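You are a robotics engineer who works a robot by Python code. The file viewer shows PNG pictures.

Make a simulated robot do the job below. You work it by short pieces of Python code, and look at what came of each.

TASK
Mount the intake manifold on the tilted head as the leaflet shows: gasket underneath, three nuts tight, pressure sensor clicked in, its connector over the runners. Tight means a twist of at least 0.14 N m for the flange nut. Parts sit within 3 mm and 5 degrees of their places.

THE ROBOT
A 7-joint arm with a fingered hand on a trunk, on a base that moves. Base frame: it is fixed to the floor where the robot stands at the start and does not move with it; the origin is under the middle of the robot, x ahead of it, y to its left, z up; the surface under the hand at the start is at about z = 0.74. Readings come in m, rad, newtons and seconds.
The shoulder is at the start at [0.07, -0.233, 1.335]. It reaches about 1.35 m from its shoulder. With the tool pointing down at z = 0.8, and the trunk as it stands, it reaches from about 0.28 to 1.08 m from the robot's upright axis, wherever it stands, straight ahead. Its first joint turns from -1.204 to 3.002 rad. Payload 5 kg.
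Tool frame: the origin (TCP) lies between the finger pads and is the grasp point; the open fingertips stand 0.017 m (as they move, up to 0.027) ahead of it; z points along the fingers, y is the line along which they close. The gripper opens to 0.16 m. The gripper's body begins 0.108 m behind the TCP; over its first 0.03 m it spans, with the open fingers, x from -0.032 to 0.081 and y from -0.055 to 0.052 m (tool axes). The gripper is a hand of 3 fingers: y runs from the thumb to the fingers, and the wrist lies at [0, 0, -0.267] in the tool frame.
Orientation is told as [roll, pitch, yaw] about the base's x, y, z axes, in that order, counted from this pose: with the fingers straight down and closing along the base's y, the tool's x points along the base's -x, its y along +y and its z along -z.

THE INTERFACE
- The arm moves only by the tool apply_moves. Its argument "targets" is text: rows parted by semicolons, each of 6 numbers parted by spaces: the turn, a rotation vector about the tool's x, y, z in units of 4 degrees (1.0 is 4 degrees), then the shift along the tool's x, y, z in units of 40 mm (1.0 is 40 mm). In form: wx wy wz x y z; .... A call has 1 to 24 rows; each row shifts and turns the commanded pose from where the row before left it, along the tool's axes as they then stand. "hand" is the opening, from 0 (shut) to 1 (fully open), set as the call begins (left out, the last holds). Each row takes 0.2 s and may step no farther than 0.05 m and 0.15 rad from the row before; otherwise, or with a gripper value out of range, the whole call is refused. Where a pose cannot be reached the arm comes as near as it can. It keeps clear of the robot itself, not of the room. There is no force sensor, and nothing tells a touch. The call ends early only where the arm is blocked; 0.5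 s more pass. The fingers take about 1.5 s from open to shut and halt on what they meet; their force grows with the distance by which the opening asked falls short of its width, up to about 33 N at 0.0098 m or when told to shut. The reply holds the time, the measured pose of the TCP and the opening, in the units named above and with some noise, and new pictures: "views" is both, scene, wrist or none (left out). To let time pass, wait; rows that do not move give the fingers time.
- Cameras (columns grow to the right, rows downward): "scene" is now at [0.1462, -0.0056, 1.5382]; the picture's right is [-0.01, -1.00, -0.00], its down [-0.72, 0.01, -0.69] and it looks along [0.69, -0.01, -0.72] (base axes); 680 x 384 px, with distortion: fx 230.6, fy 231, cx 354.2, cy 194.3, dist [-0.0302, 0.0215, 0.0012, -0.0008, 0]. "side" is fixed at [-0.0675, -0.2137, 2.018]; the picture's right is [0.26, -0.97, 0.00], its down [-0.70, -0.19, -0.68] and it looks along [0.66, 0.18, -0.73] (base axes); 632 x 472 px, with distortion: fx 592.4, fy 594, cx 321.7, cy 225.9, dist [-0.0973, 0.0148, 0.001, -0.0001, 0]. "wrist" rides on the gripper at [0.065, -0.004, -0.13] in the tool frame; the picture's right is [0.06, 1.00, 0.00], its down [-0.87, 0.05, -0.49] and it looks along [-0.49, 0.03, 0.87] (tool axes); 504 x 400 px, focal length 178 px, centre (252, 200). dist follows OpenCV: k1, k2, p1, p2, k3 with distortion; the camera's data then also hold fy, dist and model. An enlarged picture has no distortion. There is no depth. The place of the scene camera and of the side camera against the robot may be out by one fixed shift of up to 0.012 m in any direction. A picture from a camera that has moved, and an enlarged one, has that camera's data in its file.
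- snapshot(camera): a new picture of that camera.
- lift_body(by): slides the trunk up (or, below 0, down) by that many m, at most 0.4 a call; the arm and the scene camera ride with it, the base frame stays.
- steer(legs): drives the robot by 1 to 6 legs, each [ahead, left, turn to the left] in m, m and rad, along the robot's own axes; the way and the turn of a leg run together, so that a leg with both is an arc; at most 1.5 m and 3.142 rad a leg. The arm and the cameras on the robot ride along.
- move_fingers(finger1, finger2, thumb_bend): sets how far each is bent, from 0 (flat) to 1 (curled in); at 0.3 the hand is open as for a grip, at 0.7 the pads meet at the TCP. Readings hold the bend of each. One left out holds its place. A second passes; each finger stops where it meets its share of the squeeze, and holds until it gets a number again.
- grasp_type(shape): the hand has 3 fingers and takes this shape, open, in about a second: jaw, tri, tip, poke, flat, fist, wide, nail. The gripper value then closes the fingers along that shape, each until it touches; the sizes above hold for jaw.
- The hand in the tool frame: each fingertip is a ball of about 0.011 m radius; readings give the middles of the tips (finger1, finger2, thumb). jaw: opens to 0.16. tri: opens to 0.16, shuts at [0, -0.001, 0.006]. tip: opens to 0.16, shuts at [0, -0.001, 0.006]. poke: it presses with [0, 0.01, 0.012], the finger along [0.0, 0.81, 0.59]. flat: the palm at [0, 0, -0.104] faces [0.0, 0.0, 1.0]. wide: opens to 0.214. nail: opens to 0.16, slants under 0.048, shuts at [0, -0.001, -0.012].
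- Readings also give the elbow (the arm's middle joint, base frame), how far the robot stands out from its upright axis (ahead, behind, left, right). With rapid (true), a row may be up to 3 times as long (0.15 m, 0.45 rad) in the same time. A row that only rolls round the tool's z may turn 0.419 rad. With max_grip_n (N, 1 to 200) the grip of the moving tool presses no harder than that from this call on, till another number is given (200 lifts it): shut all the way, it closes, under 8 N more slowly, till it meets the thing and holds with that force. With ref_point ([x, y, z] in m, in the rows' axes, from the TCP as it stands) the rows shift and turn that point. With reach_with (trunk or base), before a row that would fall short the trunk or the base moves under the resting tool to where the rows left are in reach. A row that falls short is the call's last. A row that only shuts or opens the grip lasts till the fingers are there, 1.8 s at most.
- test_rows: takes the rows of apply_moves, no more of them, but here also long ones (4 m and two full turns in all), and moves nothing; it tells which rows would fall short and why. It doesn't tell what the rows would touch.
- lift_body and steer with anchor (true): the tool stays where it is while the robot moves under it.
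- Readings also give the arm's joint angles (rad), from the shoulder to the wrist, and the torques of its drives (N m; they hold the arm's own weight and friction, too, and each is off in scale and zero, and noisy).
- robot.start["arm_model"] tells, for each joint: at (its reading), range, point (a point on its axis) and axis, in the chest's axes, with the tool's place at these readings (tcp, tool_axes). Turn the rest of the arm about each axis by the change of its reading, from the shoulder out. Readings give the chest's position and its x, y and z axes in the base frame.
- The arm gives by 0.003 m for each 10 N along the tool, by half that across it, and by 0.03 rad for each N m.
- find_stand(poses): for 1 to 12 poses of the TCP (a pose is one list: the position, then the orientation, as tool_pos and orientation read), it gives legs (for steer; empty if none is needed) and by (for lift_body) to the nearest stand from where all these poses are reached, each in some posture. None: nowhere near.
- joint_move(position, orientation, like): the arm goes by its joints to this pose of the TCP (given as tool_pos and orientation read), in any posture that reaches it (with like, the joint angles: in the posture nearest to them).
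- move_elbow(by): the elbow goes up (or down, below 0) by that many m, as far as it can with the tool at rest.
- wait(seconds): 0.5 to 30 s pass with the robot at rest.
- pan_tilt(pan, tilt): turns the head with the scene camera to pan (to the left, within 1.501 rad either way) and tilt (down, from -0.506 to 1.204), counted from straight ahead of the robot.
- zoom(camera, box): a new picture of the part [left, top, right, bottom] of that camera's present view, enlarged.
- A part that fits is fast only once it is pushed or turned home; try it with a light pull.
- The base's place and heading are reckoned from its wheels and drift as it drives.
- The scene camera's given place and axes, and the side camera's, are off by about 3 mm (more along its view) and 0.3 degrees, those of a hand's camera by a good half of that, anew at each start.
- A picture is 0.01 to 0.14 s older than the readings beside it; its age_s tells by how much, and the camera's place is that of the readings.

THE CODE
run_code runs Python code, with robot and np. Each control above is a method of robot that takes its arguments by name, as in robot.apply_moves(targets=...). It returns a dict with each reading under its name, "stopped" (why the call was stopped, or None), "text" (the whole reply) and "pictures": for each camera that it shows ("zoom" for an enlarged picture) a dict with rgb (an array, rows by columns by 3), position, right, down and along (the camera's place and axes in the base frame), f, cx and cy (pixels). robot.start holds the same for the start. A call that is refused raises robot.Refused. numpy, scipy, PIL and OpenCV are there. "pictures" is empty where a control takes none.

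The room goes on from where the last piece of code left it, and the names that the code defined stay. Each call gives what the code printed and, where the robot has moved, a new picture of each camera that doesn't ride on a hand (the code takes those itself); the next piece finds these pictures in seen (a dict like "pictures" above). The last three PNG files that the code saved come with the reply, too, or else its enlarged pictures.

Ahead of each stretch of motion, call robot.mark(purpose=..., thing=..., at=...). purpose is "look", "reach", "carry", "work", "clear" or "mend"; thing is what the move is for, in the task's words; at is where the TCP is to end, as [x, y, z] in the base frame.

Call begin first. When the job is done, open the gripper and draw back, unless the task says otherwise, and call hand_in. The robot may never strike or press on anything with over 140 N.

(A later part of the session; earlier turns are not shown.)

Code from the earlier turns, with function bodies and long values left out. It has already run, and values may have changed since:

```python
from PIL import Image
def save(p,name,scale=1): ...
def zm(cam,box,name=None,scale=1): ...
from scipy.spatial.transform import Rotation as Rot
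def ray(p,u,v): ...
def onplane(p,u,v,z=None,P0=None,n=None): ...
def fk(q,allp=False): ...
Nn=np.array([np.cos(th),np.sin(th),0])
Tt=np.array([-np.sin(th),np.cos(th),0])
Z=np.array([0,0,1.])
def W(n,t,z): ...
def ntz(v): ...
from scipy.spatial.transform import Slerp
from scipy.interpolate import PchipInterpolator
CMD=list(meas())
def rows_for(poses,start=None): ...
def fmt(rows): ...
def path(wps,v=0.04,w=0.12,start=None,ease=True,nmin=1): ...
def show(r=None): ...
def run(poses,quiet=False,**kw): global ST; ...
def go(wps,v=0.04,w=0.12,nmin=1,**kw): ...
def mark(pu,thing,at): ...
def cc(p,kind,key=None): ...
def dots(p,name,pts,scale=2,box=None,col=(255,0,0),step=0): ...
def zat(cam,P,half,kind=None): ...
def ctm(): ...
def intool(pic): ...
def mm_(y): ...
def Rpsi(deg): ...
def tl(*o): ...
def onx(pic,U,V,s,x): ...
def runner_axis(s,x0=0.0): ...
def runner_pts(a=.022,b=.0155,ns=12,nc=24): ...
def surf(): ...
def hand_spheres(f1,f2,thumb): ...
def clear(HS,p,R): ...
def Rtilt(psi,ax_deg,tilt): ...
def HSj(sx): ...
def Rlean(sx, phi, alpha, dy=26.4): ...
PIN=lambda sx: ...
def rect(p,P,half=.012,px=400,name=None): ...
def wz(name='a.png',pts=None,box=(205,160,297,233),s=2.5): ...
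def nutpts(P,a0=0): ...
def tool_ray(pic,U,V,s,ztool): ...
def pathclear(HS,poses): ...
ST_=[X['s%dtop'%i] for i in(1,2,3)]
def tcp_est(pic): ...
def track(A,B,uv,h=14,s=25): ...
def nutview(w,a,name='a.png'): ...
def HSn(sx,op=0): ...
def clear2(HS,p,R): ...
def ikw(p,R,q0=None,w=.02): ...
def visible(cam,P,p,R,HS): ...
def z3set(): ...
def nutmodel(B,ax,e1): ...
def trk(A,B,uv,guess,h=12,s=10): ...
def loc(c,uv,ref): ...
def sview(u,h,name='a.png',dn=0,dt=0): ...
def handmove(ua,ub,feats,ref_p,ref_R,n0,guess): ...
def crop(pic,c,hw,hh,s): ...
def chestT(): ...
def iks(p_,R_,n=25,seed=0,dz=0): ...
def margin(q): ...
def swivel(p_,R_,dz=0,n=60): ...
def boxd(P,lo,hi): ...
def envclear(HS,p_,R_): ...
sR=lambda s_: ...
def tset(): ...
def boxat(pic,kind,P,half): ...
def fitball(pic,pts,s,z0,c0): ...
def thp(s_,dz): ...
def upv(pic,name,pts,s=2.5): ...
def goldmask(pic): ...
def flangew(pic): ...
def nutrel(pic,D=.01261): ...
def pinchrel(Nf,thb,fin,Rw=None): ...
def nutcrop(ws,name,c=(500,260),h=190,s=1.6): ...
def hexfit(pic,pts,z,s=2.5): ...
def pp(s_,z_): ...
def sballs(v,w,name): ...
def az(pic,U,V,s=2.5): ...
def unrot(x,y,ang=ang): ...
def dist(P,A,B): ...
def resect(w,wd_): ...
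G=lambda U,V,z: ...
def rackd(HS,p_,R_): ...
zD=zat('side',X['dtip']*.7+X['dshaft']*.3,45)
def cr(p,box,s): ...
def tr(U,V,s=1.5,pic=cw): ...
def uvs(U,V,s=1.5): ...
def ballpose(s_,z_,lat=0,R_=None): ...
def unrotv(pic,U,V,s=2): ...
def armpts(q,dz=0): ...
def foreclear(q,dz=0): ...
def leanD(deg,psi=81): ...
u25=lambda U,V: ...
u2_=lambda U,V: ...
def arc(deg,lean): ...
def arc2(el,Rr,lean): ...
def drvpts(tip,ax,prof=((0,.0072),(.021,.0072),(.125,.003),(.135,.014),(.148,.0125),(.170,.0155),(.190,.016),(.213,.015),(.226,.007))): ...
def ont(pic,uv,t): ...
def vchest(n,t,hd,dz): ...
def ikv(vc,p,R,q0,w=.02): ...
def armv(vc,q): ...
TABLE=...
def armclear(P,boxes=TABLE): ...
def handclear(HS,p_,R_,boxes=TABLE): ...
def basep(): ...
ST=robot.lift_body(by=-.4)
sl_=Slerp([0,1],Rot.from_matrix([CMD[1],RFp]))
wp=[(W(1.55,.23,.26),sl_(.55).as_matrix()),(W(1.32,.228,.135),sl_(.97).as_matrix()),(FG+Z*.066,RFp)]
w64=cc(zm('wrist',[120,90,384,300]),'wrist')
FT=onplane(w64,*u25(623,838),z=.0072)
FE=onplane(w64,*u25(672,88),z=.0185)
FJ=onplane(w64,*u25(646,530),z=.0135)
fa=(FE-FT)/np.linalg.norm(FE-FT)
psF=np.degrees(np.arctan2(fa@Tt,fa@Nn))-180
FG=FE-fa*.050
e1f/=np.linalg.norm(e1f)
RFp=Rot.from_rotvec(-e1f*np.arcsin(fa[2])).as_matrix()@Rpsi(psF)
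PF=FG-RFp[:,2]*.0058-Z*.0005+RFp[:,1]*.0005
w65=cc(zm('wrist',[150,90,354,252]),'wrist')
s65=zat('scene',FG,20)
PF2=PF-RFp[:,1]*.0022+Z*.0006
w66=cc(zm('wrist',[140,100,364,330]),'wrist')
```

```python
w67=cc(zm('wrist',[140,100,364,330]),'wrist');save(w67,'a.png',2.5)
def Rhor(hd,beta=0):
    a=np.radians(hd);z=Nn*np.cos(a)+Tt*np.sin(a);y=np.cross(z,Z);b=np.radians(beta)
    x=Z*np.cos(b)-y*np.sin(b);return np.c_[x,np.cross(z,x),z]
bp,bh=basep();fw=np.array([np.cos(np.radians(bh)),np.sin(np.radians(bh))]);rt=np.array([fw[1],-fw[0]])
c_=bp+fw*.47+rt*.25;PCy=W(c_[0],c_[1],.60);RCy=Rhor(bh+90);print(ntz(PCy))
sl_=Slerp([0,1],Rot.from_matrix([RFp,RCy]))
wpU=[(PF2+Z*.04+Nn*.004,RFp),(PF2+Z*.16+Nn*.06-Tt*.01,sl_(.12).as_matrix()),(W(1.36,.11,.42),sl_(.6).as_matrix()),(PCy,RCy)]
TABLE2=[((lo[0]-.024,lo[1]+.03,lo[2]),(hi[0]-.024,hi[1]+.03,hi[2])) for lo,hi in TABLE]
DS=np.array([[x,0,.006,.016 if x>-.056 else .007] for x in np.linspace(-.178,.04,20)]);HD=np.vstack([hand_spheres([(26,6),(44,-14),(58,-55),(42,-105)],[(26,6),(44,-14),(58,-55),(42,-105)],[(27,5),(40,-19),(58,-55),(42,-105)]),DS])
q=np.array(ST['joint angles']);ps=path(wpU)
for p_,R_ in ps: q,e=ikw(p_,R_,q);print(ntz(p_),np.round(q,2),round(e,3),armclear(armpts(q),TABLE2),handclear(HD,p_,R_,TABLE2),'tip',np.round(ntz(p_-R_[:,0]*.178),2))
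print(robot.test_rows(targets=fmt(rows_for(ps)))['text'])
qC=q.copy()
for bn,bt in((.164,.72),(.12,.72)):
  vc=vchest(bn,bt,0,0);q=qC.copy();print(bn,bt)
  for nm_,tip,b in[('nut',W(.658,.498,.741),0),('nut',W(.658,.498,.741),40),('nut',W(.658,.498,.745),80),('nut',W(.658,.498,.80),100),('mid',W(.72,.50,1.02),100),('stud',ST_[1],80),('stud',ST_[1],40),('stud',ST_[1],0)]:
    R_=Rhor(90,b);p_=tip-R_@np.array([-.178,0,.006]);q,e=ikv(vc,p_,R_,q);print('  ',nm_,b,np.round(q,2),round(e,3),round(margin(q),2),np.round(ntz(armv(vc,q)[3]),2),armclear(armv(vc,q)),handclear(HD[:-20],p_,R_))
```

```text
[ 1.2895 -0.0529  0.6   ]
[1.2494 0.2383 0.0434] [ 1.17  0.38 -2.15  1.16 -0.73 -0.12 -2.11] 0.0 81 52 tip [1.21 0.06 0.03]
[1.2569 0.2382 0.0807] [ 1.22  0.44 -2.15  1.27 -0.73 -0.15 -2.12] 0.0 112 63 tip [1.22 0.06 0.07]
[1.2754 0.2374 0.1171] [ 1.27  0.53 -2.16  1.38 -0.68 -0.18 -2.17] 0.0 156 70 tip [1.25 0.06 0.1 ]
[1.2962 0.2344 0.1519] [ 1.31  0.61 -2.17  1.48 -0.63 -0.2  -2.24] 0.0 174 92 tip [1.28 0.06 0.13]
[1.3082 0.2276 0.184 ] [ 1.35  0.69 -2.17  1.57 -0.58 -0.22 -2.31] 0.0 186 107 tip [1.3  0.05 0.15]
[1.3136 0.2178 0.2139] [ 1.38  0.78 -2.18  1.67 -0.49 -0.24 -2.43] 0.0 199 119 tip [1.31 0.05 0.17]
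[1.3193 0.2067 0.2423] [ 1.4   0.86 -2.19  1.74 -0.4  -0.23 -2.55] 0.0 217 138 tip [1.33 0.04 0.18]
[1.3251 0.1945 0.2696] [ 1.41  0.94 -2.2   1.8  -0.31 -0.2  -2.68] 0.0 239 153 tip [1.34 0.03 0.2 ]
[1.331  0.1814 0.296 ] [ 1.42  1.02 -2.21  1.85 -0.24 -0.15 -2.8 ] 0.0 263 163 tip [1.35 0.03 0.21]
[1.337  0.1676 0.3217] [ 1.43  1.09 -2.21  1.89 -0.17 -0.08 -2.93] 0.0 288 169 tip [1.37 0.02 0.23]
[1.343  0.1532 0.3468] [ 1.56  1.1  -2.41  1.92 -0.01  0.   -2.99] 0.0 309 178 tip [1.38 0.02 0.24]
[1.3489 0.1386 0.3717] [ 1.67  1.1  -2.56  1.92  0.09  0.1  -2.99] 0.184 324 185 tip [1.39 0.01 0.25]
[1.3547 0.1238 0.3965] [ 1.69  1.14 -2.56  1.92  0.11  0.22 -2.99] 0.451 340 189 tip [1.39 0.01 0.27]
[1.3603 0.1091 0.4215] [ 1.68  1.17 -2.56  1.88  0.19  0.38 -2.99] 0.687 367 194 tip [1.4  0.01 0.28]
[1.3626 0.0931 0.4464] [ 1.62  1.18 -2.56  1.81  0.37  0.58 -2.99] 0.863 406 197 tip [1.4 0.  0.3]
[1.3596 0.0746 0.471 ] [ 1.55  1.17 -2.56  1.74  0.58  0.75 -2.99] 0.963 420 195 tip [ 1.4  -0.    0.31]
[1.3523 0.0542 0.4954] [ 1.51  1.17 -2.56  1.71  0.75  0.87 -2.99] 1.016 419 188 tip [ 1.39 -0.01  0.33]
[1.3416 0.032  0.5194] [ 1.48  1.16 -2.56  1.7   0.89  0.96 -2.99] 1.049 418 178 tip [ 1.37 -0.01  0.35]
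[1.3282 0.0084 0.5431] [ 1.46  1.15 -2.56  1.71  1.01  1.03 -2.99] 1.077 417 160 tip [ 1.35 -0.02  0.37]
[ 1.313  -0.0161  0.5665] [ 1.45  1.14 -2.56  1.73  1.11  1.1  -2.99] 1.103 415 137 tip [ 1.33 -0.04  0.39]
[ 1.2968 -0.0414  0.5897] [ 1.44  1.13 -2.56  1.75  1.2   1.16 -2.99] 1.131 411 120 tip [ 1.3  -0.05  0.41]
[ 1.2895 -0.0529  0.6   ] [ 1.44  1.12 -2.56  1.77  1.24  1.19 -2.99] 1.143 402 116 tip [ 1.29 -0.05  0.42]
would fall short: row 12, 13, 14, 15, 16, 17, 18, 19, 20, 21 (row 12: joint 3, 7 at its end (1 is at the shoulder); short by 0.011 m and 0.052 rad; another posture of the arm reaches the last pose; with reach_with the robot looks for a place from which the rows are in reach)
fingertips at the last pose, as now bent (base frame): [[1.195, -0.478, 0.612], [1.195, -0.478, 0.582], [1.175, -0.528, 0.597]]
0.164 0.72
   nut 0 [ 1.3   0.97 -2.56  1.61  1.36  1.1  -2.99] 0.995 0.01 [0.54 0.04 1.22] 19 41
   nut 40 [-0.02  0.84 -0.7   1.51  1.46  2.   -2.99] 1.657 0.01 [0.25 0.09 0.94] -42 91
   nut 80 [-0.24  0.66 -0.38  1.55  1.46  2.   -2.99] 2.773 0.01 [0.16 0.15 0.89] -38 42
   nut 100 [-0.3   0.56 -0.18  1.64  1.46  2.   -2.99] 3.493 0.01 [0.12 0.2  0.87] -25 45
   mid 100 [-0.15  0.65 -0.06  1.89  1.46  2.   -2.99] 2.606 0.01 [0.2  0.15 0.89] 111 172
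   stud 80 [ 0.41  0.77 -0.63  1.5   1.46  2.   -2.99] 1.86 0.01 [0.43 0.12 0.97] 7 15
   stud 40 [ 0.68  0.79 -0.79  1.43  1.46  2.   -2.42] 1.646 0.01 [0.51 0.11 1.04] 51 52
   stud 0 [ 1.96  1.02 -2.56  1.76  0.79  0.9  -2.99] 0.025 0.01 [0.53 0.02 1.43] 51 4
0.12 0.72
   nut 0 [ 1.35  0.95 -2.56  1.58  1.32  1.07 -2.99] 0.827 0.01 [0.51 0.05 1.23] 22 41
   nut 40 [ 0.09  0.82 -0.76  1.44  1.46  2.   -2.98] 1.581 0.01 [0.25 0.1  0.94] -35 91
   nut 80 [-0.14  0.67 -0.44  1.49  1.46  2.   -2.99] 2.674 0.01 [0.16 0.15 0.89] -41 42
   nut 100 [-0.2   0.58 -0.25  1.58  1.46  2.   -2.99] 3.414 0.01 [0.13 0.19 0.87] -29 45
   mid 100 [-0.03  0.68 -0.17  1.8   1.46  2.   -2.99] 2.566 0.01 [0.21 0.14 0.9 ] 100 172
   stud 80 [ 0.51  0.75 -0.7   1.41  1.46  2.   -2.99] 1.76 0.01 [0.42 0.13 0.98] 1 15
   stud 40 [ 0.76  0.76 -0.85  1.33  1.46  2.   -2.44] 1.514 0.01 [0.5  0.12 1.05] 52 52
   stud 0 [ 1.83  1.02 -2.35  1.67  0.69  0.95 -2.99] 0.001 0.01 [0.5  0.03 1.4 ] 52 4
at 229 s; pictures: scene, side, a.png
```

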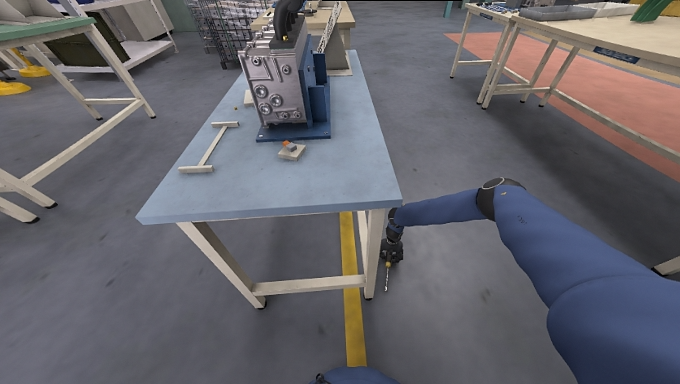

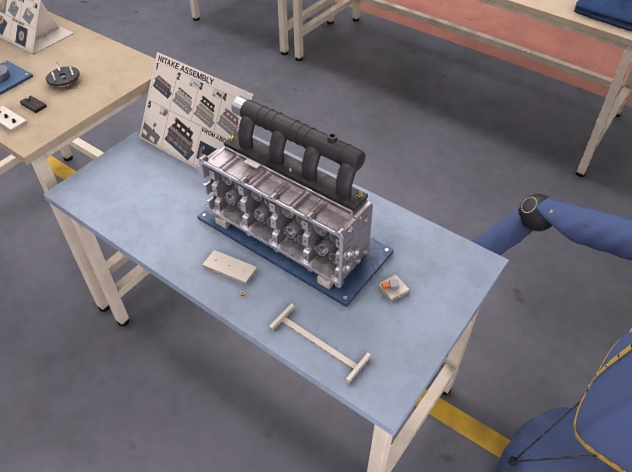

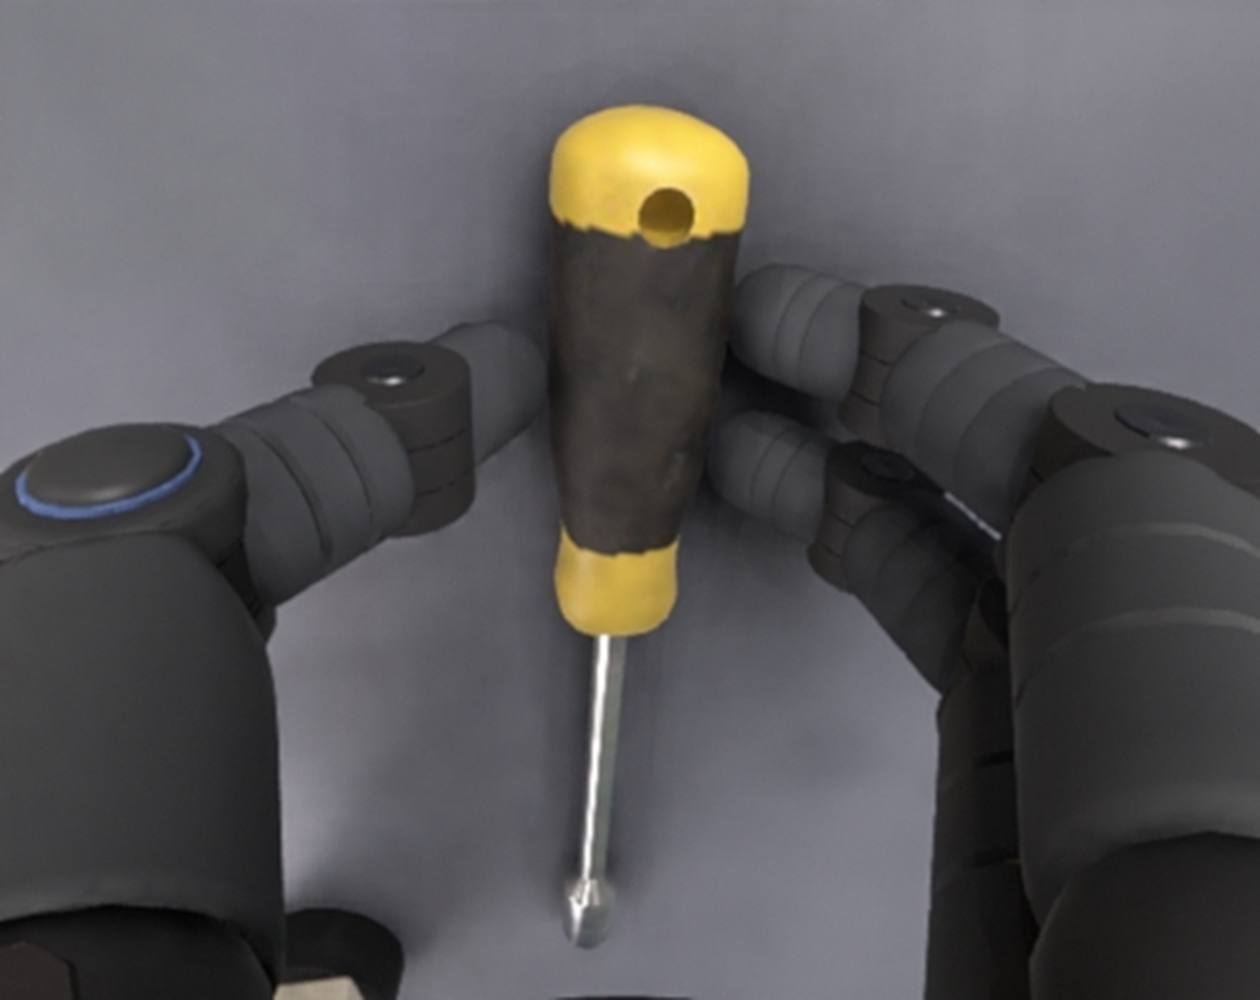

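```python
for bn,bt in((.164,.70),(.12,.70),(.164,.62)):
  vc=vchest(bn,bt,0,0);q=np.array([1.0,1.1,-1.9,1.8,0,.8,2.3]);print(bn,bt)
  for nm_,tip,b in[('carry',W(.634,bt-.25,.82),0),('nut',W(.658,.498,.741),0),('nut',W(.658,.498,.741),40),('nut',W(.658,.498,.745),80),('nut',W(.658,.498,.80),100),('mid',W(.72,.50,1.02),100),('stud',ST_[1],80),('stud',ST_[1],40),('stud',ST_[1],0)]:
    R_=Rhor(90,b);p_=tip-R_@np.array([-.178,0,.006]);q,e=ikv(vc,p_,R_,q);print('  ',nm_,b,np.round(q,2),round(e,3),round(margin(q),2),np.round(ntz(armv(vc,q)[3]),2),armclear(armv(vc,q)),handclear(HD[:-20],p_,R_),round(clear2(HD[:-20],p_,R_)[0]*1e3))
```

```text
0.164 0.7
   carry 0 [ 1.09  1.49 -1.81  2.1   0.04  0.97  2.46] 0.0 0.42 [ 0.3  -0.09  1.29] 109 65 192
   nut 0 [ 1.01  1.32 -1.84  2.    0.11  0.9   2.41] 0.0 0.52 [ 0.37 -0.06  1.24] 70 41 177
   nut 40 [ 0.95  1.38 -1.99  2.09  0.12  0.88  1.51] 0.0 0.43 [ 0.33 -0.07  1.25] 95 91 298
   nut 80 [ 0.86  1.26 -2.13  1.96  0.27  0.91  0.71] 0.0 0.43 [ 0.37 -0.06  1.19] 49 42 406
   nut 100 [ 0.88  1.25 -2.17  1.94  0.3   0.91  0.37] 0.0 0.39 [ 0.37 -0.05  1.19] 47 45 419
   mid 100 [ 1.11  1.53 -1.97  2.26  0.03  0.84  0.57] 0.0 0.25 [ 0.27 -0.09  1.3 ] 181 172 296
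   stud 80 [ 1.2   1.34 -1.79  2.06  0.08  0.86  1.22] 0.0 0.45 [ 0.38 -0.07  1.27] 16 15 122
   stud 40 [ 1.28  1.33 -1.63  2.04  0.03  0.86  2.11] 0.0 0.47 [ 0.39 -0.07  1.29] 88 52 99
   stud 0 [ 1.26  1.18 -1.47  1.82 -0.06  0.93  2.89] 0.0 0.12 [ 0.47 -0.03  1.27] 52 4 38
0.12 0.7
   carry 0 [ 1.1   1.43 -1.78  2.03  0.06  0.98  2.52] 0.0 0.49 [ 0.28 -0.08  1.28] 109 65 192
   nut 0 [ 1.03  1.27 -1.81  1.93  0.12  0.92  2.47] 0.0 0.53 [ 0.35 -0.06  1.23] 70 41 177
   nut 40 [ 0.98  1.34 -1.97  2.03  0.14  0.89  1.59] 0.0 0.48 [ 0.31 -0.07  1.24] 95 91 298
   nut 80 [ 0.9   1.23 -2.12  1.92  0.29  0.92  0.78] 0.0 0.45 [ 0.34 -0.05  1.19] 49 42 406
   nut 100 [ 0.92  1.21 -2.17  1.9   0.33  0.92  0.45] 0.0 0.4 [ 0.35 -0.05  1.19] 47 45 419
   mid 100 [ 1.17  1.47 -1.98  2.2   0.06  0.85  0.64] 0.0 0.31 [ 0.26 -0.09  1.29] 181 172 296
   stud 80 [ 1.23  1.28 -1.8   1.98  0.1   0.88  1.27] 0.0 0.54 [ 0.37 -0.06  1.27] 16 15 122
   stud 40 [ 1.29  1.27 -1.62  1.95  0.03  0.89  2.14] 0.0 0.56 [ 0.38 -0.05  1.28] 88 52 99
   stud 0 [ 1.26  1.11 -1.44  1.71 -0.1   0.97  2.88] 0.0 0.13 [ 0.45 -0.02  1.26] 52 4 38
0.164 0.62
   carry 0 [ 1.09  1.49 -1.81  2.1   0.04  0.97  2.46] 0.0 0.42 [ 0.3  -0.17  1.29] 159 65 194
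   nut 0 [ 1.    1.23 -1.83  2.06  0.12  0.75  2.41] 0.0 0.46 [ 0.41 -0.13  1.21] 70 41 177
   nut 40 [ 0.92  1.27 -1.98  2.15  0.16  0.72  1.52] 0.0 0.37 [ 0.38 -0.14  1.21] 95 91 298
   nut 80 [ 0.83  1.17 -2.11  2.02  0.28  0.76  0.7 ] 0.0 0.45 [ 0.4  -0.11  1.16] 49 42 406
   nut 100 [ 0.85  1.15 -2.15  2.    0.32  0.76  0.36] 0.0 0.41 [ 0.41 -0.11  1.15] 47 45 419
   mid 100 [ 1.1   1.4  -1.99  2.33  0.09  0.66  0.57] 0.0 0.19 [ 0.34 -0.16  1.27] 181 172 296
   stud 80 [ 1.21  1.23 -1.81  2.11  0.11  0.7   1.23] 0.0 0.4 [ 0.43 -0.13  1.25] 16 15 122
   stud 40 [ 1.29  1.23 -1.65  2.09  0.04  0.71  2.11] 0.0 0.42 [ 0.44 -0.13  1.28] 88 52 99
   stud 0 [ 1.29  1.1  -1.5   1.87 -0.04  0.8   2.89] 0.0 0.11 [ 0.51 -0.09  1.26] 52 4 38
at 229 s; pictures: none, as the robot has not moved
```

```python
mark('carry','nut driver',PCy)
go([(PF2+Z*.04+Nn*.004,RFp)],v=.014)
w68=cc(zm('wrist',[140,100,364,330]),'wrist');save(w68,'a.png',2.5)
q0_=np.array(ST['joint angles']);qC,e=ikw(PCy,RCy,[1.09,1.49,-1.81,2.1,.04,.97,2.46]);print(qC,e)
def Rmix(s):
    yaw=psF+(bh-90-360-psF)*min(1,s);R_=Rpsi(yaw);a=np.clip((s-.3)/.7,0,1)*np.pi/2
    return R_@Rot.from_rotvec([0,a-.05*(1-s),0]).as_matrix()
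print(Rot.from_matrix(Rmix(1).T@RCy).magnitude(),Rot.from_matrix(Rmix(0).T@RFp).magnitude())
kp=PchipInterpolator([0,.12,.3,.6,1],np.array([CMD[0],W(1.32,.238,.14),W(1.43,.20,.27),W(1.43,.08,.45),PCy]))
wpU=[(kp(s),Rmix(s)) for s in np.linspace(0,1,25)[1:]];ps=path(wpU,.045,.14);q=q0_.copy();print(len(ps))
for p_,R_ in ps: q,e=ikw(p_,R_,q);print(ntz(p_),np.round(q,2),round(e,3),armclear(armpts(q),TABLE2),handclear(HD,p_,R_,TABLE2),'tip',np.round(ntz(p_-R_[:,0]*.178),2))
```

```text
t 229.9 stopped None ntz [1.2547 0.2393 0.0603] err mm [ 2.91  1.05 -1.65] rot mrad [ 6.9 -1.5  0.6] w 0.029
  q [1.196, 0.408, -2.15, 1.218, -0.752, -0.152, -2.096] tq [48.69, 3.72, 16.98, 5.62, 0.17, -0.66, 0.38] 
  tips [[0.0155, 0.0234, 0.0055], [-0.015, 0.0226, 0.0057], [-0.0002, -0.0256, 0.0038]] bend [0.63, 0.64, 0.63]
[ 1.0898  1.4799 -1.8115  2.1108  0.0338  0.9438  2.4479] 5.978621951128571e-06
6.141154100558624e-16 0.09888677450647855
37
[1.2597 0.2392 0.0708] [ 1.19  0.41 -2.13  1.19 -0.79 -0.1  -2.06] 0.0 106 64 tip [1.21 0.07 0.07]
[1.2752 0.2402 0.0883] [ 1.2   0.44 -2.09  1.17 -0.85 -0.03 -1.98] 0.0 133 62 tip [1.2  0.08 0.1 ]
[1.2923 0.2402 0.1078] [ 1.21  0.48 -2.05  1.21 -0.88 -0.04 -1.87] 0.0 160 58 tip [1.2  0.09 0.12]
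[1.3095 0.2391 0.1279] [ 1.22  0.53 -2.01  1.26 -0.9  -0.06 -1.75] 0.0 187 60 tip [1.2  0.1  0.14]
[1.3278 0.2371 0.1486] [ 1.23  0.58 -1.98  1.3  -0.93 -0.08 -1.63] 0.0 215 66 tip [1.2  0.12 0.16]
[1.3489 0.2338 0.1703] [ 1.25  0.64 -1.95  1.35 -0.95 -0.09 -1.51] 0.0 232 63 tip [1.2  0.13 0.18]
[1.372  0.2291 0.1927] [ 1.26  0.69 -1.92  1.39 -0.98 -0.1  -1.39] 0.0 248 71 tip [1.21 0.15 0.2 ]
[1.3943 0.223  0.2153] [ 1.27  0.75 -1.89  1.44 -1.01 -0.12 -1.27] 0.0 257 83 tip [1.23 0.16 0.22]
[1.4131 0.2151 0.2375] [ 1.28  0.8  -1.87  1.49 -1.03 -0.13 -1.14] 0.0 261 96 tip [1.24 0.18 0.24]
[1.4267 0.2059 0.2591] [ 1.29  0.84 -1.84  1.54 -1.06 -0.14 -1.01] 0.0 261 106 tip [1.25 0.19 0.27]
[1.4313 0.1951 0.2784] [ 1.31  0.86 -1.83  1.59 -1.11 -0.18 -0.84] 0.0 248 113 tip [1.25 0.21 0.28]
[1.4348 0.1845 0.2965] [ 1.32  0.86 -1.82  1.63 -1.18 -0.22 -0.67] 0.0 231 121 tip [1.26 0.22 0.29]
[1.4368 0.1734 0.3142] [ 1.35  0.85 -1.82  1.66 -1.27 -0.24 -0.49] 0.0 213 131 tip [1.27 0.23 0.29]
[1.4383 0.162  0.3318] [ 1.37  0.84 -1.82  1.68 -1.36 -0.24 -0.32] 0.0 196 144 tip [1.28 0.24 0.3 ]
[1.4391 0.1504 0.3491] [ 1.39  0.82 -1.83  1.69 -1.44 -0.21 -0.16] 0.0 182 158 tip [1.29 0.24 0.31]
[1.4392 0.1387 0.366 ] [ 1.47  0.78 -1.93  1.69 -1.46 -0.12  0.  ] 0.0 172 175 tip [1.31 0.25 0.31]
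[1.4387 0.1272 0.3825] [ 1.55  0.74 -2.04  1.69 -1.46 -0.02  0.14] 0.0 165 175 tip [1.32 0.25 0.32]
[1.4377 0.1159 0.3984] [ 1.61  0.7  -2.13  1.68 -1.46  0.09  0.26] 0.0 162 172 tip [1.34 0.25 0.32]
[1.4362 0.1051 0.4137] [ 1.66  0.67 -2.2   1.66 -1.46  0.21  0.36] 0.0 164 173 tip [1.36 0.24 0.33]
[1.4342 0.095  0.4282] [ 1.7   0.64 -2.25  1.64 -1.46  0.33  0.44] 0.0 169 178 tip [1.37 0.23 0.33]
[1.4317 0.0855 0.4418] [ 1.73  0.62 -2.3   1.61 -1.46  0.45  0.51] 0.0 179 187 tip [1.39 0.23 0.34]
[1.4288 0.0769 0.4546] [ 1.75  0.61 -2.35  1.59 -1.46  0.57  0.56] 0.0 192 200 tip [1.41 0.21 0.34]
[1.4251 0.0682 0.467 ] [ 1.76  0.6  -2.39  1.56 -1.46  0.68  0.62] 0.0 208 215 tip [1.42 0.2  0.35]
[1.4203 0.0594 0.4792] [ 1.77  0.61 -2.42  1.54 -1.46  0.79  0.67] 0.0 226 216 tip [1.43 0.18 0.35]
[1.4146 0.0503 0.4911] [ 1.78  0.62 -2.43  1.53 -1.46  0.9   0.72] 0.0 246 216 tip [1.44 0.16 0.36]
[1.4079 0.0411 0.5027] [ 1.78  0.66 -2.43  1.53 -1.46  0.98  0.78] 0.0 267 215 tip [1.44 0.14 0.36]
[1.4003 0.0318 0.5141] [ 1.77  0.71 -2.4   1.54 -1.46  1.06  0.86] 0.0 287 213 tip [1.44 0.12 0.37]
[1.3918 0.0224 0.525 ] [ 1.75  0.78 -2.35  1.56 -1.44  1.11  0.96] 0.0 307 209 tip [1.44 0.1  0.37]
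[1.3824 0.0131 0.5356] [ 1.72  0.86 -2.28  1.6  -1.4   1.15  1.09] 0.0 326 204 tip [1.43 0.07 0.38]
[1.3723 0.0037 0.5458] [ 1.67  0.96 -2.18  1.65 -1.33  1.17  1.25] 0.0 342 195 tip [1.42 0.05 0.38]
[ 1.3613 -0.0056  0.5555] [ 1.6   1.07 -2.07  1.71 -1.21  1.18  1.45] 0.0 355 181 tip [1.41 0.03 0.39]
[ 1.3497 -0.0147  0.5648] [ 1.5   1.18 -1.96  1.79 -1.04  1.18  1.67] 0.0 365 168 tip [1.39 0.01 0.39]
[ 1.3373 -0.0237  0.5737] [ 1.4   1.28 -1.86  1.86 -0.82  1.16  1.9 ] 0.0 370 155 tip [ 1.37 -0.01  0.4 ]
[ 1.3242 -0.0325  0.582 ] [ 1.29  1.36 -1.8   1.94 -0.56  1.12  2.11] 0.0 371 143 tip [ 1.35 -0.03  0.41]
[ 1.3105 -0.041   0.5897] [ 1.2   1.42 -1.79  2.01 -0.3   1.06  2.29] 0.0 367 131 tip [ 1.33 -0.04  0.41]
[ 1.2961 -0.0493  0.5969] [ 1.13  1.47 -1.8   2.08 -0.06  0.98  2.41] 0.0 360 121 tip [ 1.3  -0.05  0.42]
[ 1.2895 -0.0529  0.6   ] [ 1.09  1.48 -1.82  2.11  0.03  0.94  2.45] 0.0 356 116 tip [ 1.29 -0.05  0.42]
at 230 s; pictures: scene, side, a.png
```

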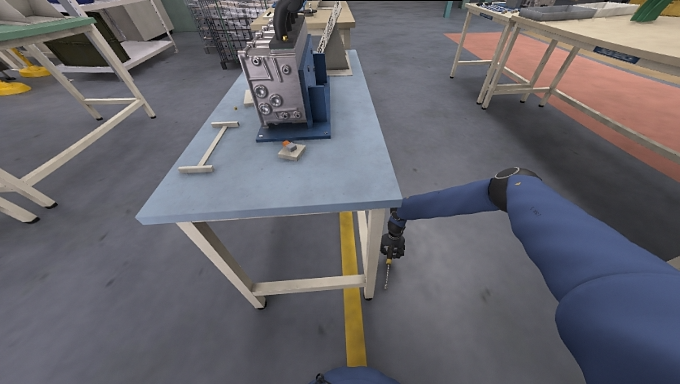

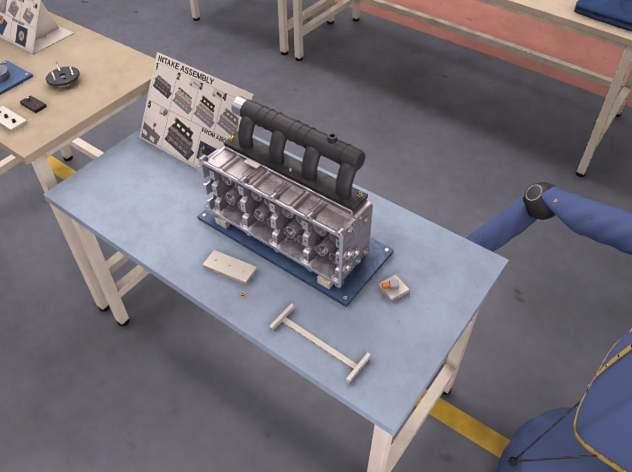

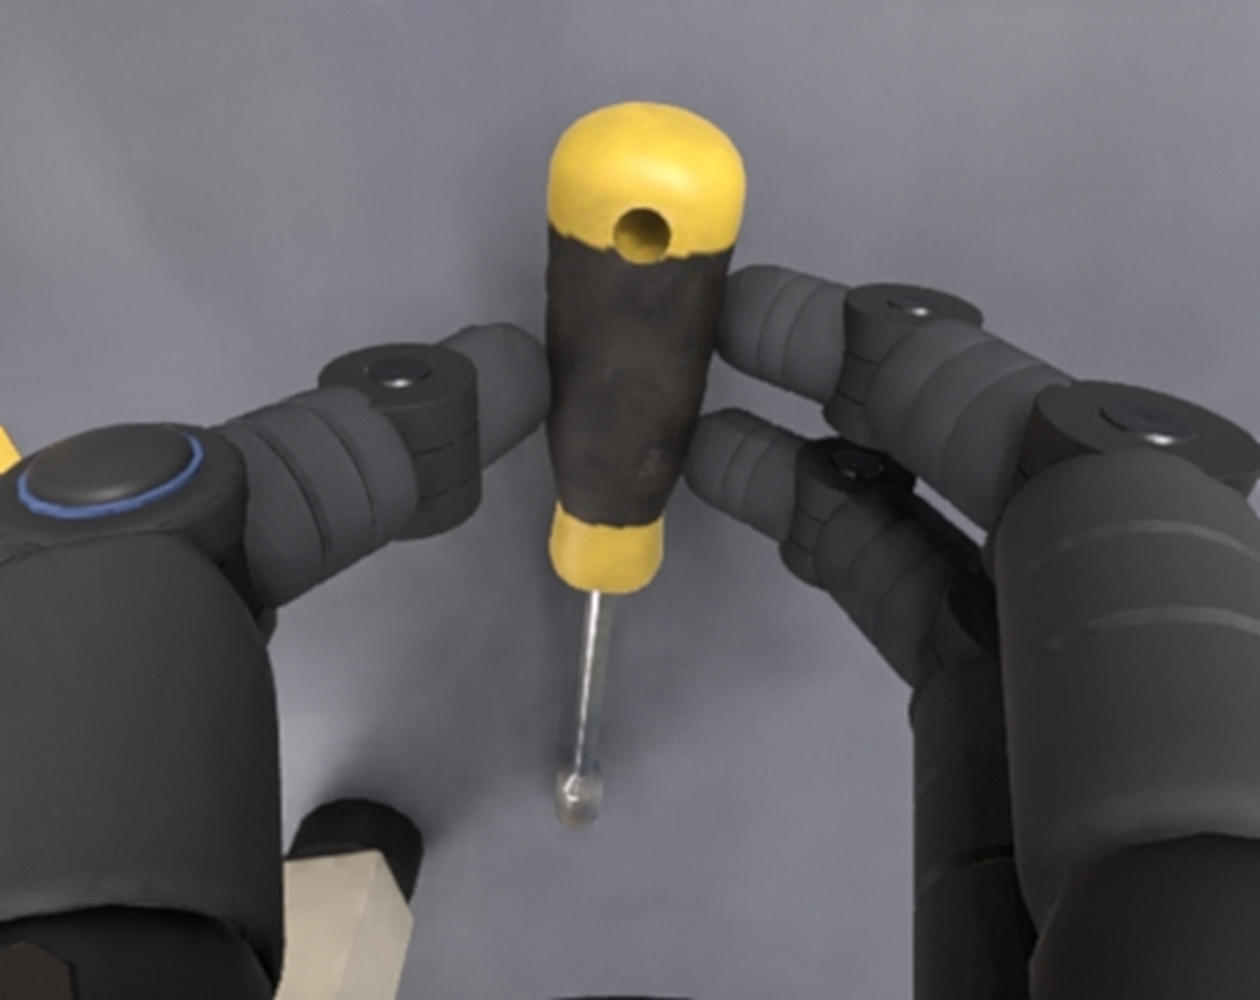

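```python
go([(W(1.275,.238,.125),RFp)],v=.02)
w69=cc(zm('wrist',[140,100,364,330]),'wrist');save(w69,'a.png',2.5)
```

```text
t 231.4 stopped None ntz [1.2774 0.2369 0.1232] err mm [ 2.43 -1.1  -1.8 ] rot mrad [1.3 0.7 0.6] w 0.0288
  q [1.286, 0.485, -2.154, 1.354, -0.798, -0.157, -2.068] tq [49.42, 5.28, 17.87, 5.78, 0.18, -0.55, 0.36] 
  tips [[0.0155, 0.0234, 0.0055], [-0.015, 0.0226, 0.0057], [-0.0002, -0.0256, 0.0038]] bend [0.64, 0.64, 0.63]
at 231 s; pictures: scene, side, a.png
```

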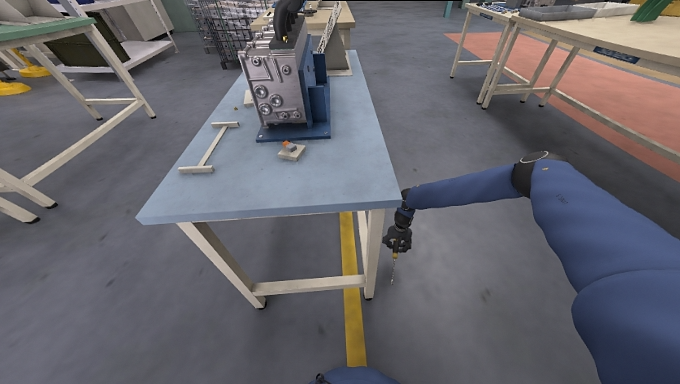

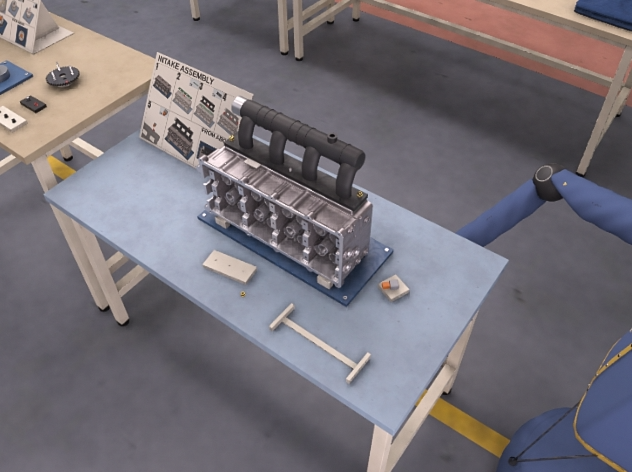

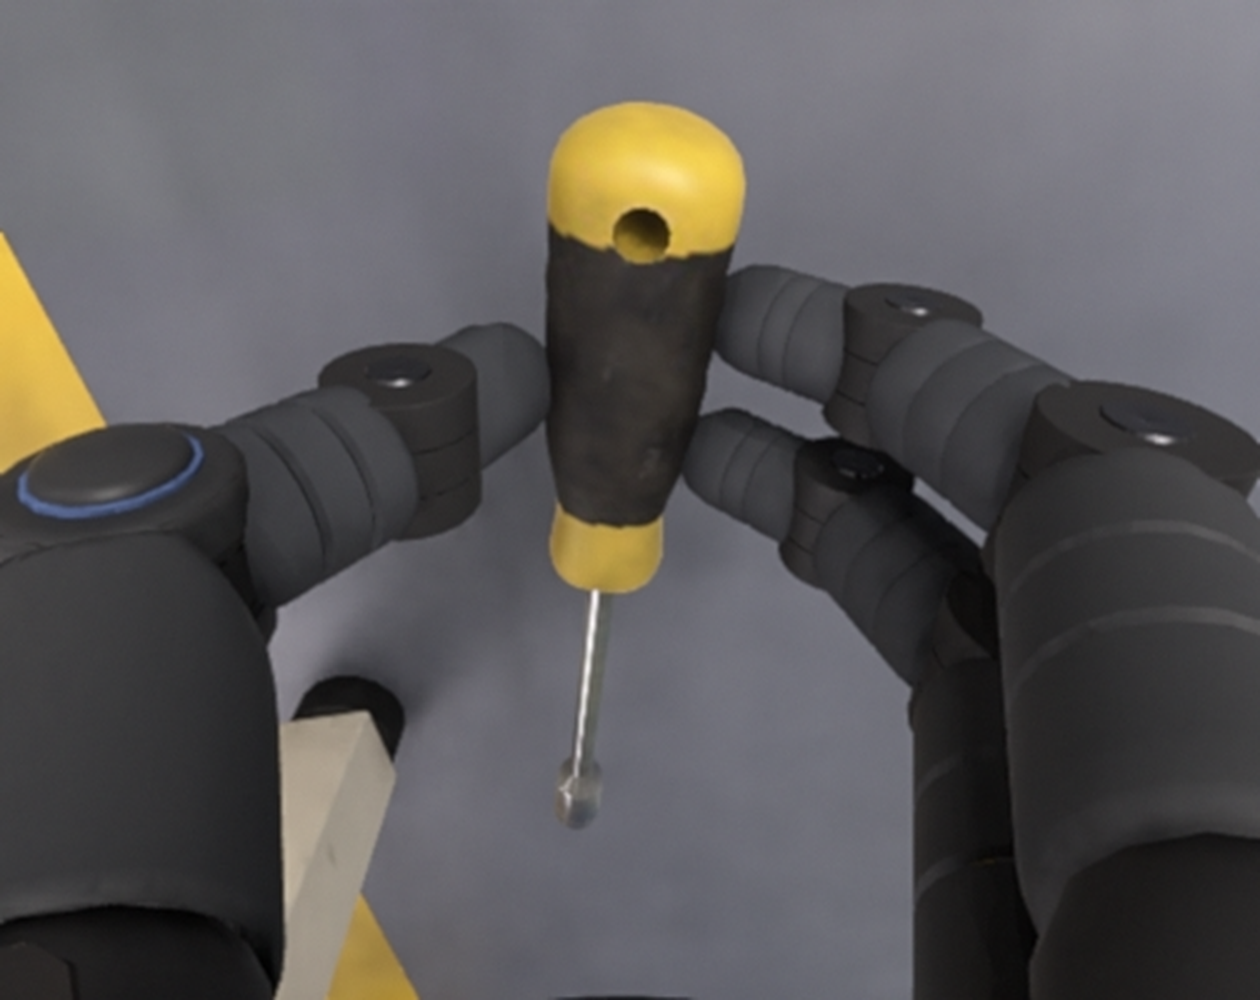

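```python
ct69=intool(robot.zoom(camera='wrist',box=[215,260,275,308])['pictures']['zoom']);save(ct69,'a.png',2)
c69=dict(w69);t_,R_=ctm();c69=intool(w69)
o,d=ray(c69,*u25(577,806));Gt=np.array([0,-.001,.005])
ss=np.linspace(.2,.4,2001);TIP=o+d*ss[np.argmin(np.abs(np.linalg.norm(o+ss[:,None]*d-Gt,axis=1)-.181))];DA=(TIP-Gt)/np.linalg.norm(TIP-Gt);print(TIP,DA)
def Rdrv(hd,beta=0,DA_=None):
    # hand pointing to heading hd, driver tilted by beta (handle towards hd+90)
    a=-(DA if DA_ is None else DA_);zz=np.array([0,0,1.])-a*a[2];zz/=np.linalg.norm(zz);return Rhor(hd,beta)@np.c_[a,np.cross(zz,a),zz].T
DS=np.array([np.r_[Gt+DA*s,.016 if s<.056 else .007] for s in np.linspace(.181,-.04,20)]);HD=np.vstack([HD[:-20],DS])
RCy=Rdrv(bh+90);qC,e=ikw(PCy,RCy,qC);print(qC,e);q0_=np.array(ST['joint angles'])
cp,cR=chestT()
def fkw(q): p_,R_=fk(q);return cp+cR@p_,cR@R_
e0=(CMD[0]-fkw(q0_)[0],Rot.from_matrix(CMD[1]@fkw(q0_)[1].T).as_rotvec())
wpU=[]
for s in np.linspace(0,1,21)[1:]:
    p_,R_=fkw(q0_+(qC-q0_)*s);wpU.append((p_+e0[0]*(1-s)+Nn*.05*np.sin(np.pi*s**.6),Rot.from_rotvec(e0[1]*(1-s)).as_matrix()@R_))
wpU[-1]=(PCy,RCy);ps=path(wpU,.045,.14);q=q0_.copy();print(len(ps))
for p_,R_ in ps[::2]: q,e=ikw(p_,R_,q);print(ntz(p_),np.round(q,2),round(e,3),armclear(armpts(q),TABLE2),handclear(HD,p_,R_,TABLE2),'tip',np.round(ntz(p_+R_@TIP),2))
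print(robot.test_rows(targets=fmt(rows_for(ps[1::2])))['text'])
```

```text
[-0.1776 -0.0078  0.039 ] [-0.9815 -0.0377  0.1879]
[ 1.1675  1.5186 -1.7608  2.1714 -0.2143  0.8025  2.3469] 7.150768265440623e-05
35
[1.2838 0.2322 0.126 ] [ 1.27  0.5  -2.13  1.34 -0.8  -0.13 -2.03] 0.0 162 77 tip [1.23 0.07 0.08]
[1.3031 0.2112 0.1313] [ 1.24  0.59 -2.06  1.38 -0.79 -0.09 -1.85] 0.0 189 58 tip [1.2  0.06 0.1 ]
[1.311  0.1919 0.1401] [ 1.21  0.67 -1.99  1.41 -0.8  -0.05 -1.65] 0.0 207 30 tip [1.17 0.07 0.13]
[1.315  0.1737 0.152 ] [ 1.17  0.73 -1.92  1.45 -0.8   0.   -1.44] 0.0 223 18 tip [1.15 0.09 0.16]
[1.3162 0.1567 0.1671] [ 1.13  0.8  -1.85  1.49 -0.8   0.05 -1.22] 0.0 239 -4 tip [1.14 0.12 0.19]
[1.3155 0.1407 0.1853] [ 1.1   0.85 -1.78  1.53 -0.8   0.1  -0.99] 0.0 254 -6 tip [1.14 0.15 0.22]
[1.3136 0.1257 0.2066] [ 1.06  0.91 -1.71  1.57 -0.8   0.16 -0.75] 0.0 269 4 tip [1.15 0.18 0.25]
[1.3109 0.1114 0.2309] [ 1.02  0.96 -1.65  1.61 -0.79  0.21 -0.51] 0.0 282 32 tip [1.17 0.21 0.28]
[1.3078 0.0977 0.2582] [ 0.98  1.01 -1.59  1.66 -0.78  0.27 -0.25] 0.0 295 63 tip [1.19 0.23 0.29]
[1.3046 0.0842 0.2883] [ 0.94  1.06 -1.53  1.71 -0.76  0.33  0.01] 0.0 308 95 tip [1.22 0.24 0.31]
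[1.3014 0.0707 0.3212] [ 0.9   1.12 -1.47  1.76 -0.73  0.39  0.28] 0.0 320 124 tip [1.25 0.25 0.32]
[1.2986 0.0567 0.3568] [ 0.86  1.17 -1.42  1.82 -0.69  0.46  0.56] 0.0 331 131 tip [1.28 0.23 0.32]
[1.2962 0.0418 0.3948] [ 0.82  1.22 -1.37  1.87 -0.64  0.52  0.85] 0.0 336 129 tip [1.3  0.21 0.32]
[1.2943 0.0257 0.4352] [ 0.78  1.28 -1.33  1.93 -0.58  0.58  1.15] 0.0 337 128 tip [1.31 0.17 0.33]
[1.2928 0.0079 0.4775] [ 0.75  1.34 -1.29  1.99 -0.51  0.64  1.46] 0.0 338 130 tip [1.31 0.12 0.34]
[ 1.2915 -0.0121  0.5215] [ 0.71  1.4  -1.27  2.06 -0.42  0.7   1.77] 0.0 340 133 tip [1.31 0.06 0.36]
[ 1.2904 -0.0347  0.5667] [ 0.69  1.47 -1.25  2.12 -0.33  0.76  2.1 ] 0.0 343 125 tip [ 1.3  -0.    0.39]
[ 1.2895 -0.0529  0.6   ] [ 0.68  1.52 -1.25  2.17 -0.26  0.8   2.34] 0.0 346 118 tip [ 1.28 -0.05  0.42]
every row is in reach
fingertips at the last pose, as now bent (base frame): [[1.193, -0.476, 0.603], [1.198, -0.477, 0.573], [1.179, -0.522, 0.583]]
at 231 s; pictures: scene, side, a.png
```

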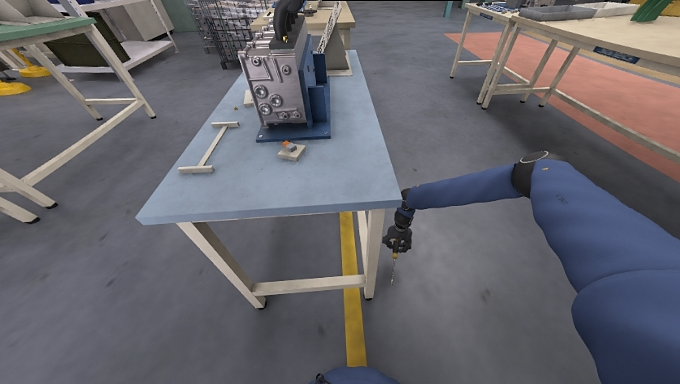

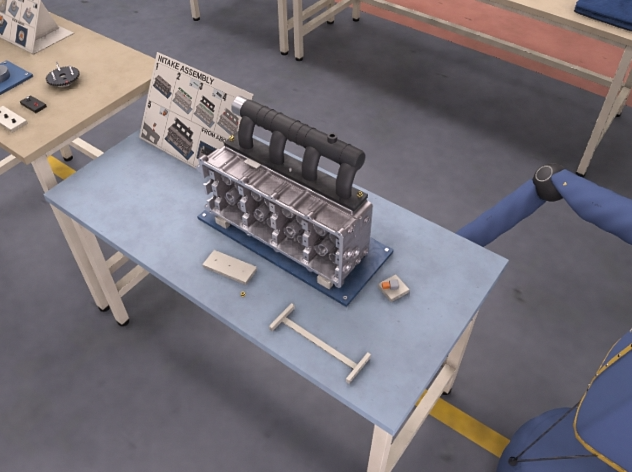

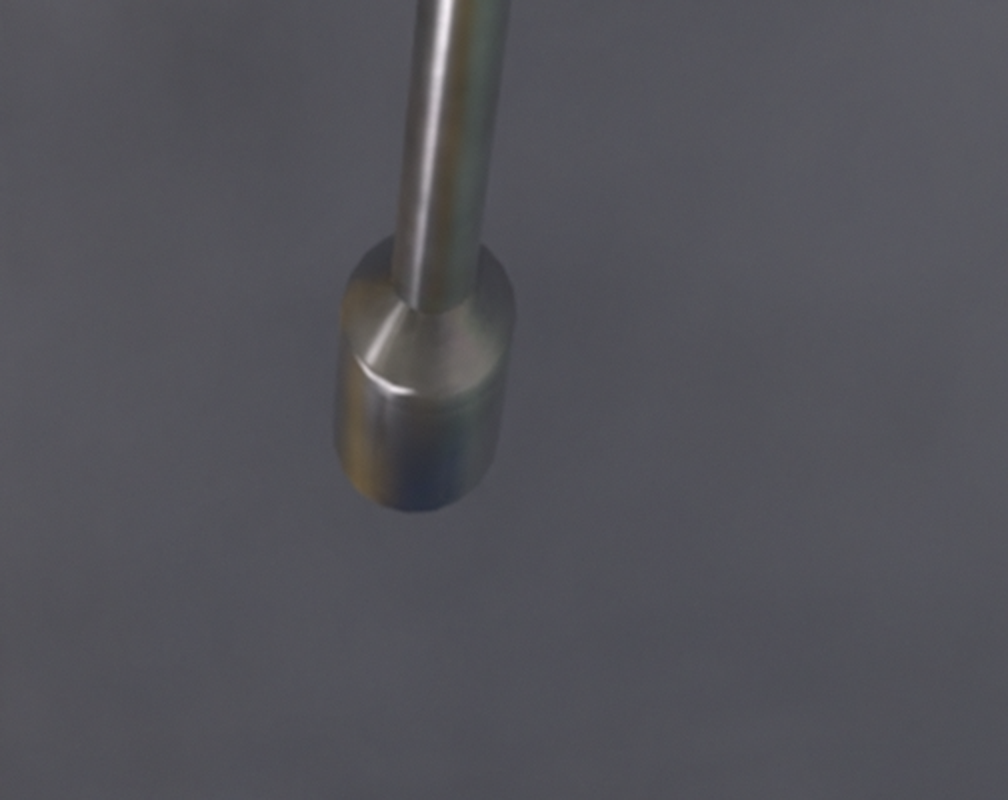

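```python
wpU=[]
for s in np.linspace(0,1,21)[1:]:
    p_,R_=fkw(q0_+(qC-q0_)*s);wpU.append((p_+e0[0]*(1-s)+Nn*.135*np.sin(np.pi*s**.62)**1.3+Z*.04*np.sin(np.pi*s),Rot.from_rotvec(e0[1]*(1-s)).as_matrix()@R_))
wpU[-1]=(PCy,RCy);ps=path(wpU,.045,.14)
cl=[handclear(HD,p_,R_,TABLE2) for p_,R_ in ps];print(len(ps),cl)
tx=robot.test_rows(targets=fmt(rows_for(ps[1::2]+[ps[-1]])))['text'];print(tx)
if min(cl)>45 and tx.startswith('every'):
    run(ps)
    if not ST['stopped']:
        ST=robot.lift_body(by=.4);CMD[0]=CMD[0]+Z*.4;show()
w70=cc(zm('wrist',[140,100,364,330]),'wrist');save(w70,'a.png',2)
im=Image.fromarray(zD['rgb']).crop((340,240,420,320)).resize((960,960),Image.BICUBIC);a=np.array(im).astype(float);Image.fromarray(np.clip((a/255)**.55*255,0,255).astype('uint8')).save('b.png')
```

```text
35 [84, 93, 91, 88, 83, 80, 77, 75, 74, 75, 78, 85, 95, 108, 122, 136, 150, 164, 176, 188, 193, 188, 183, 176, 169, 163, 158, 153, 148, 145, 142, 134, 124, 119, 118]
every row is in reach
fingertips at the last pose, as now bent (base frame): [[1.191, -0.481, 0.612], [1.195, -0.483, 0.582], [1.176, -0.527, 0.595]]
t 240.0 stopped None ntz [ 1.2905 -0.0539  0.5968] err mm [ 1.02 -1.02 -3.2 ] rot mrad [ 3.2 -2.5  4.1] w 0.0277
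  q [0.7, 1.522, -1.265, 2.182, -0.264, 0.796, 2.33] tq [13.86, 32.31, 20.54, 12.55, 2.91, 0.72, 0.19] 
  tips [[0.0149, 0.023, 0.0047], [-0.0156, 0.0202, 0.0062], [0.0001, -0.0258, 0.0056]] bend [0.64, 0.65, 0.63]
t 245.1 stopped None ntz [ 1.2916 -0.0529  0.9961] err mm [ 2.15 -0.06 -3.9 ] rot mrad [ 2.1 -0.7  4. ] w 0.0278
  q [0.744, 1.52, -1.316, 2.183, -0.26, 0.791, 2.328] tq [14.76, 32.69, 21.39, 11.94, 2.86, 0.88, 0.4] 
  tips [[0.0149, 0.023, 0.0047], [-0.016, 0.0206, 0.0063], [0.0001, -0.0258, 0.0056]] bend [0.64, 0.65, 0.63]
at 245 s; pictures: scene, side, a.png, b.png
```

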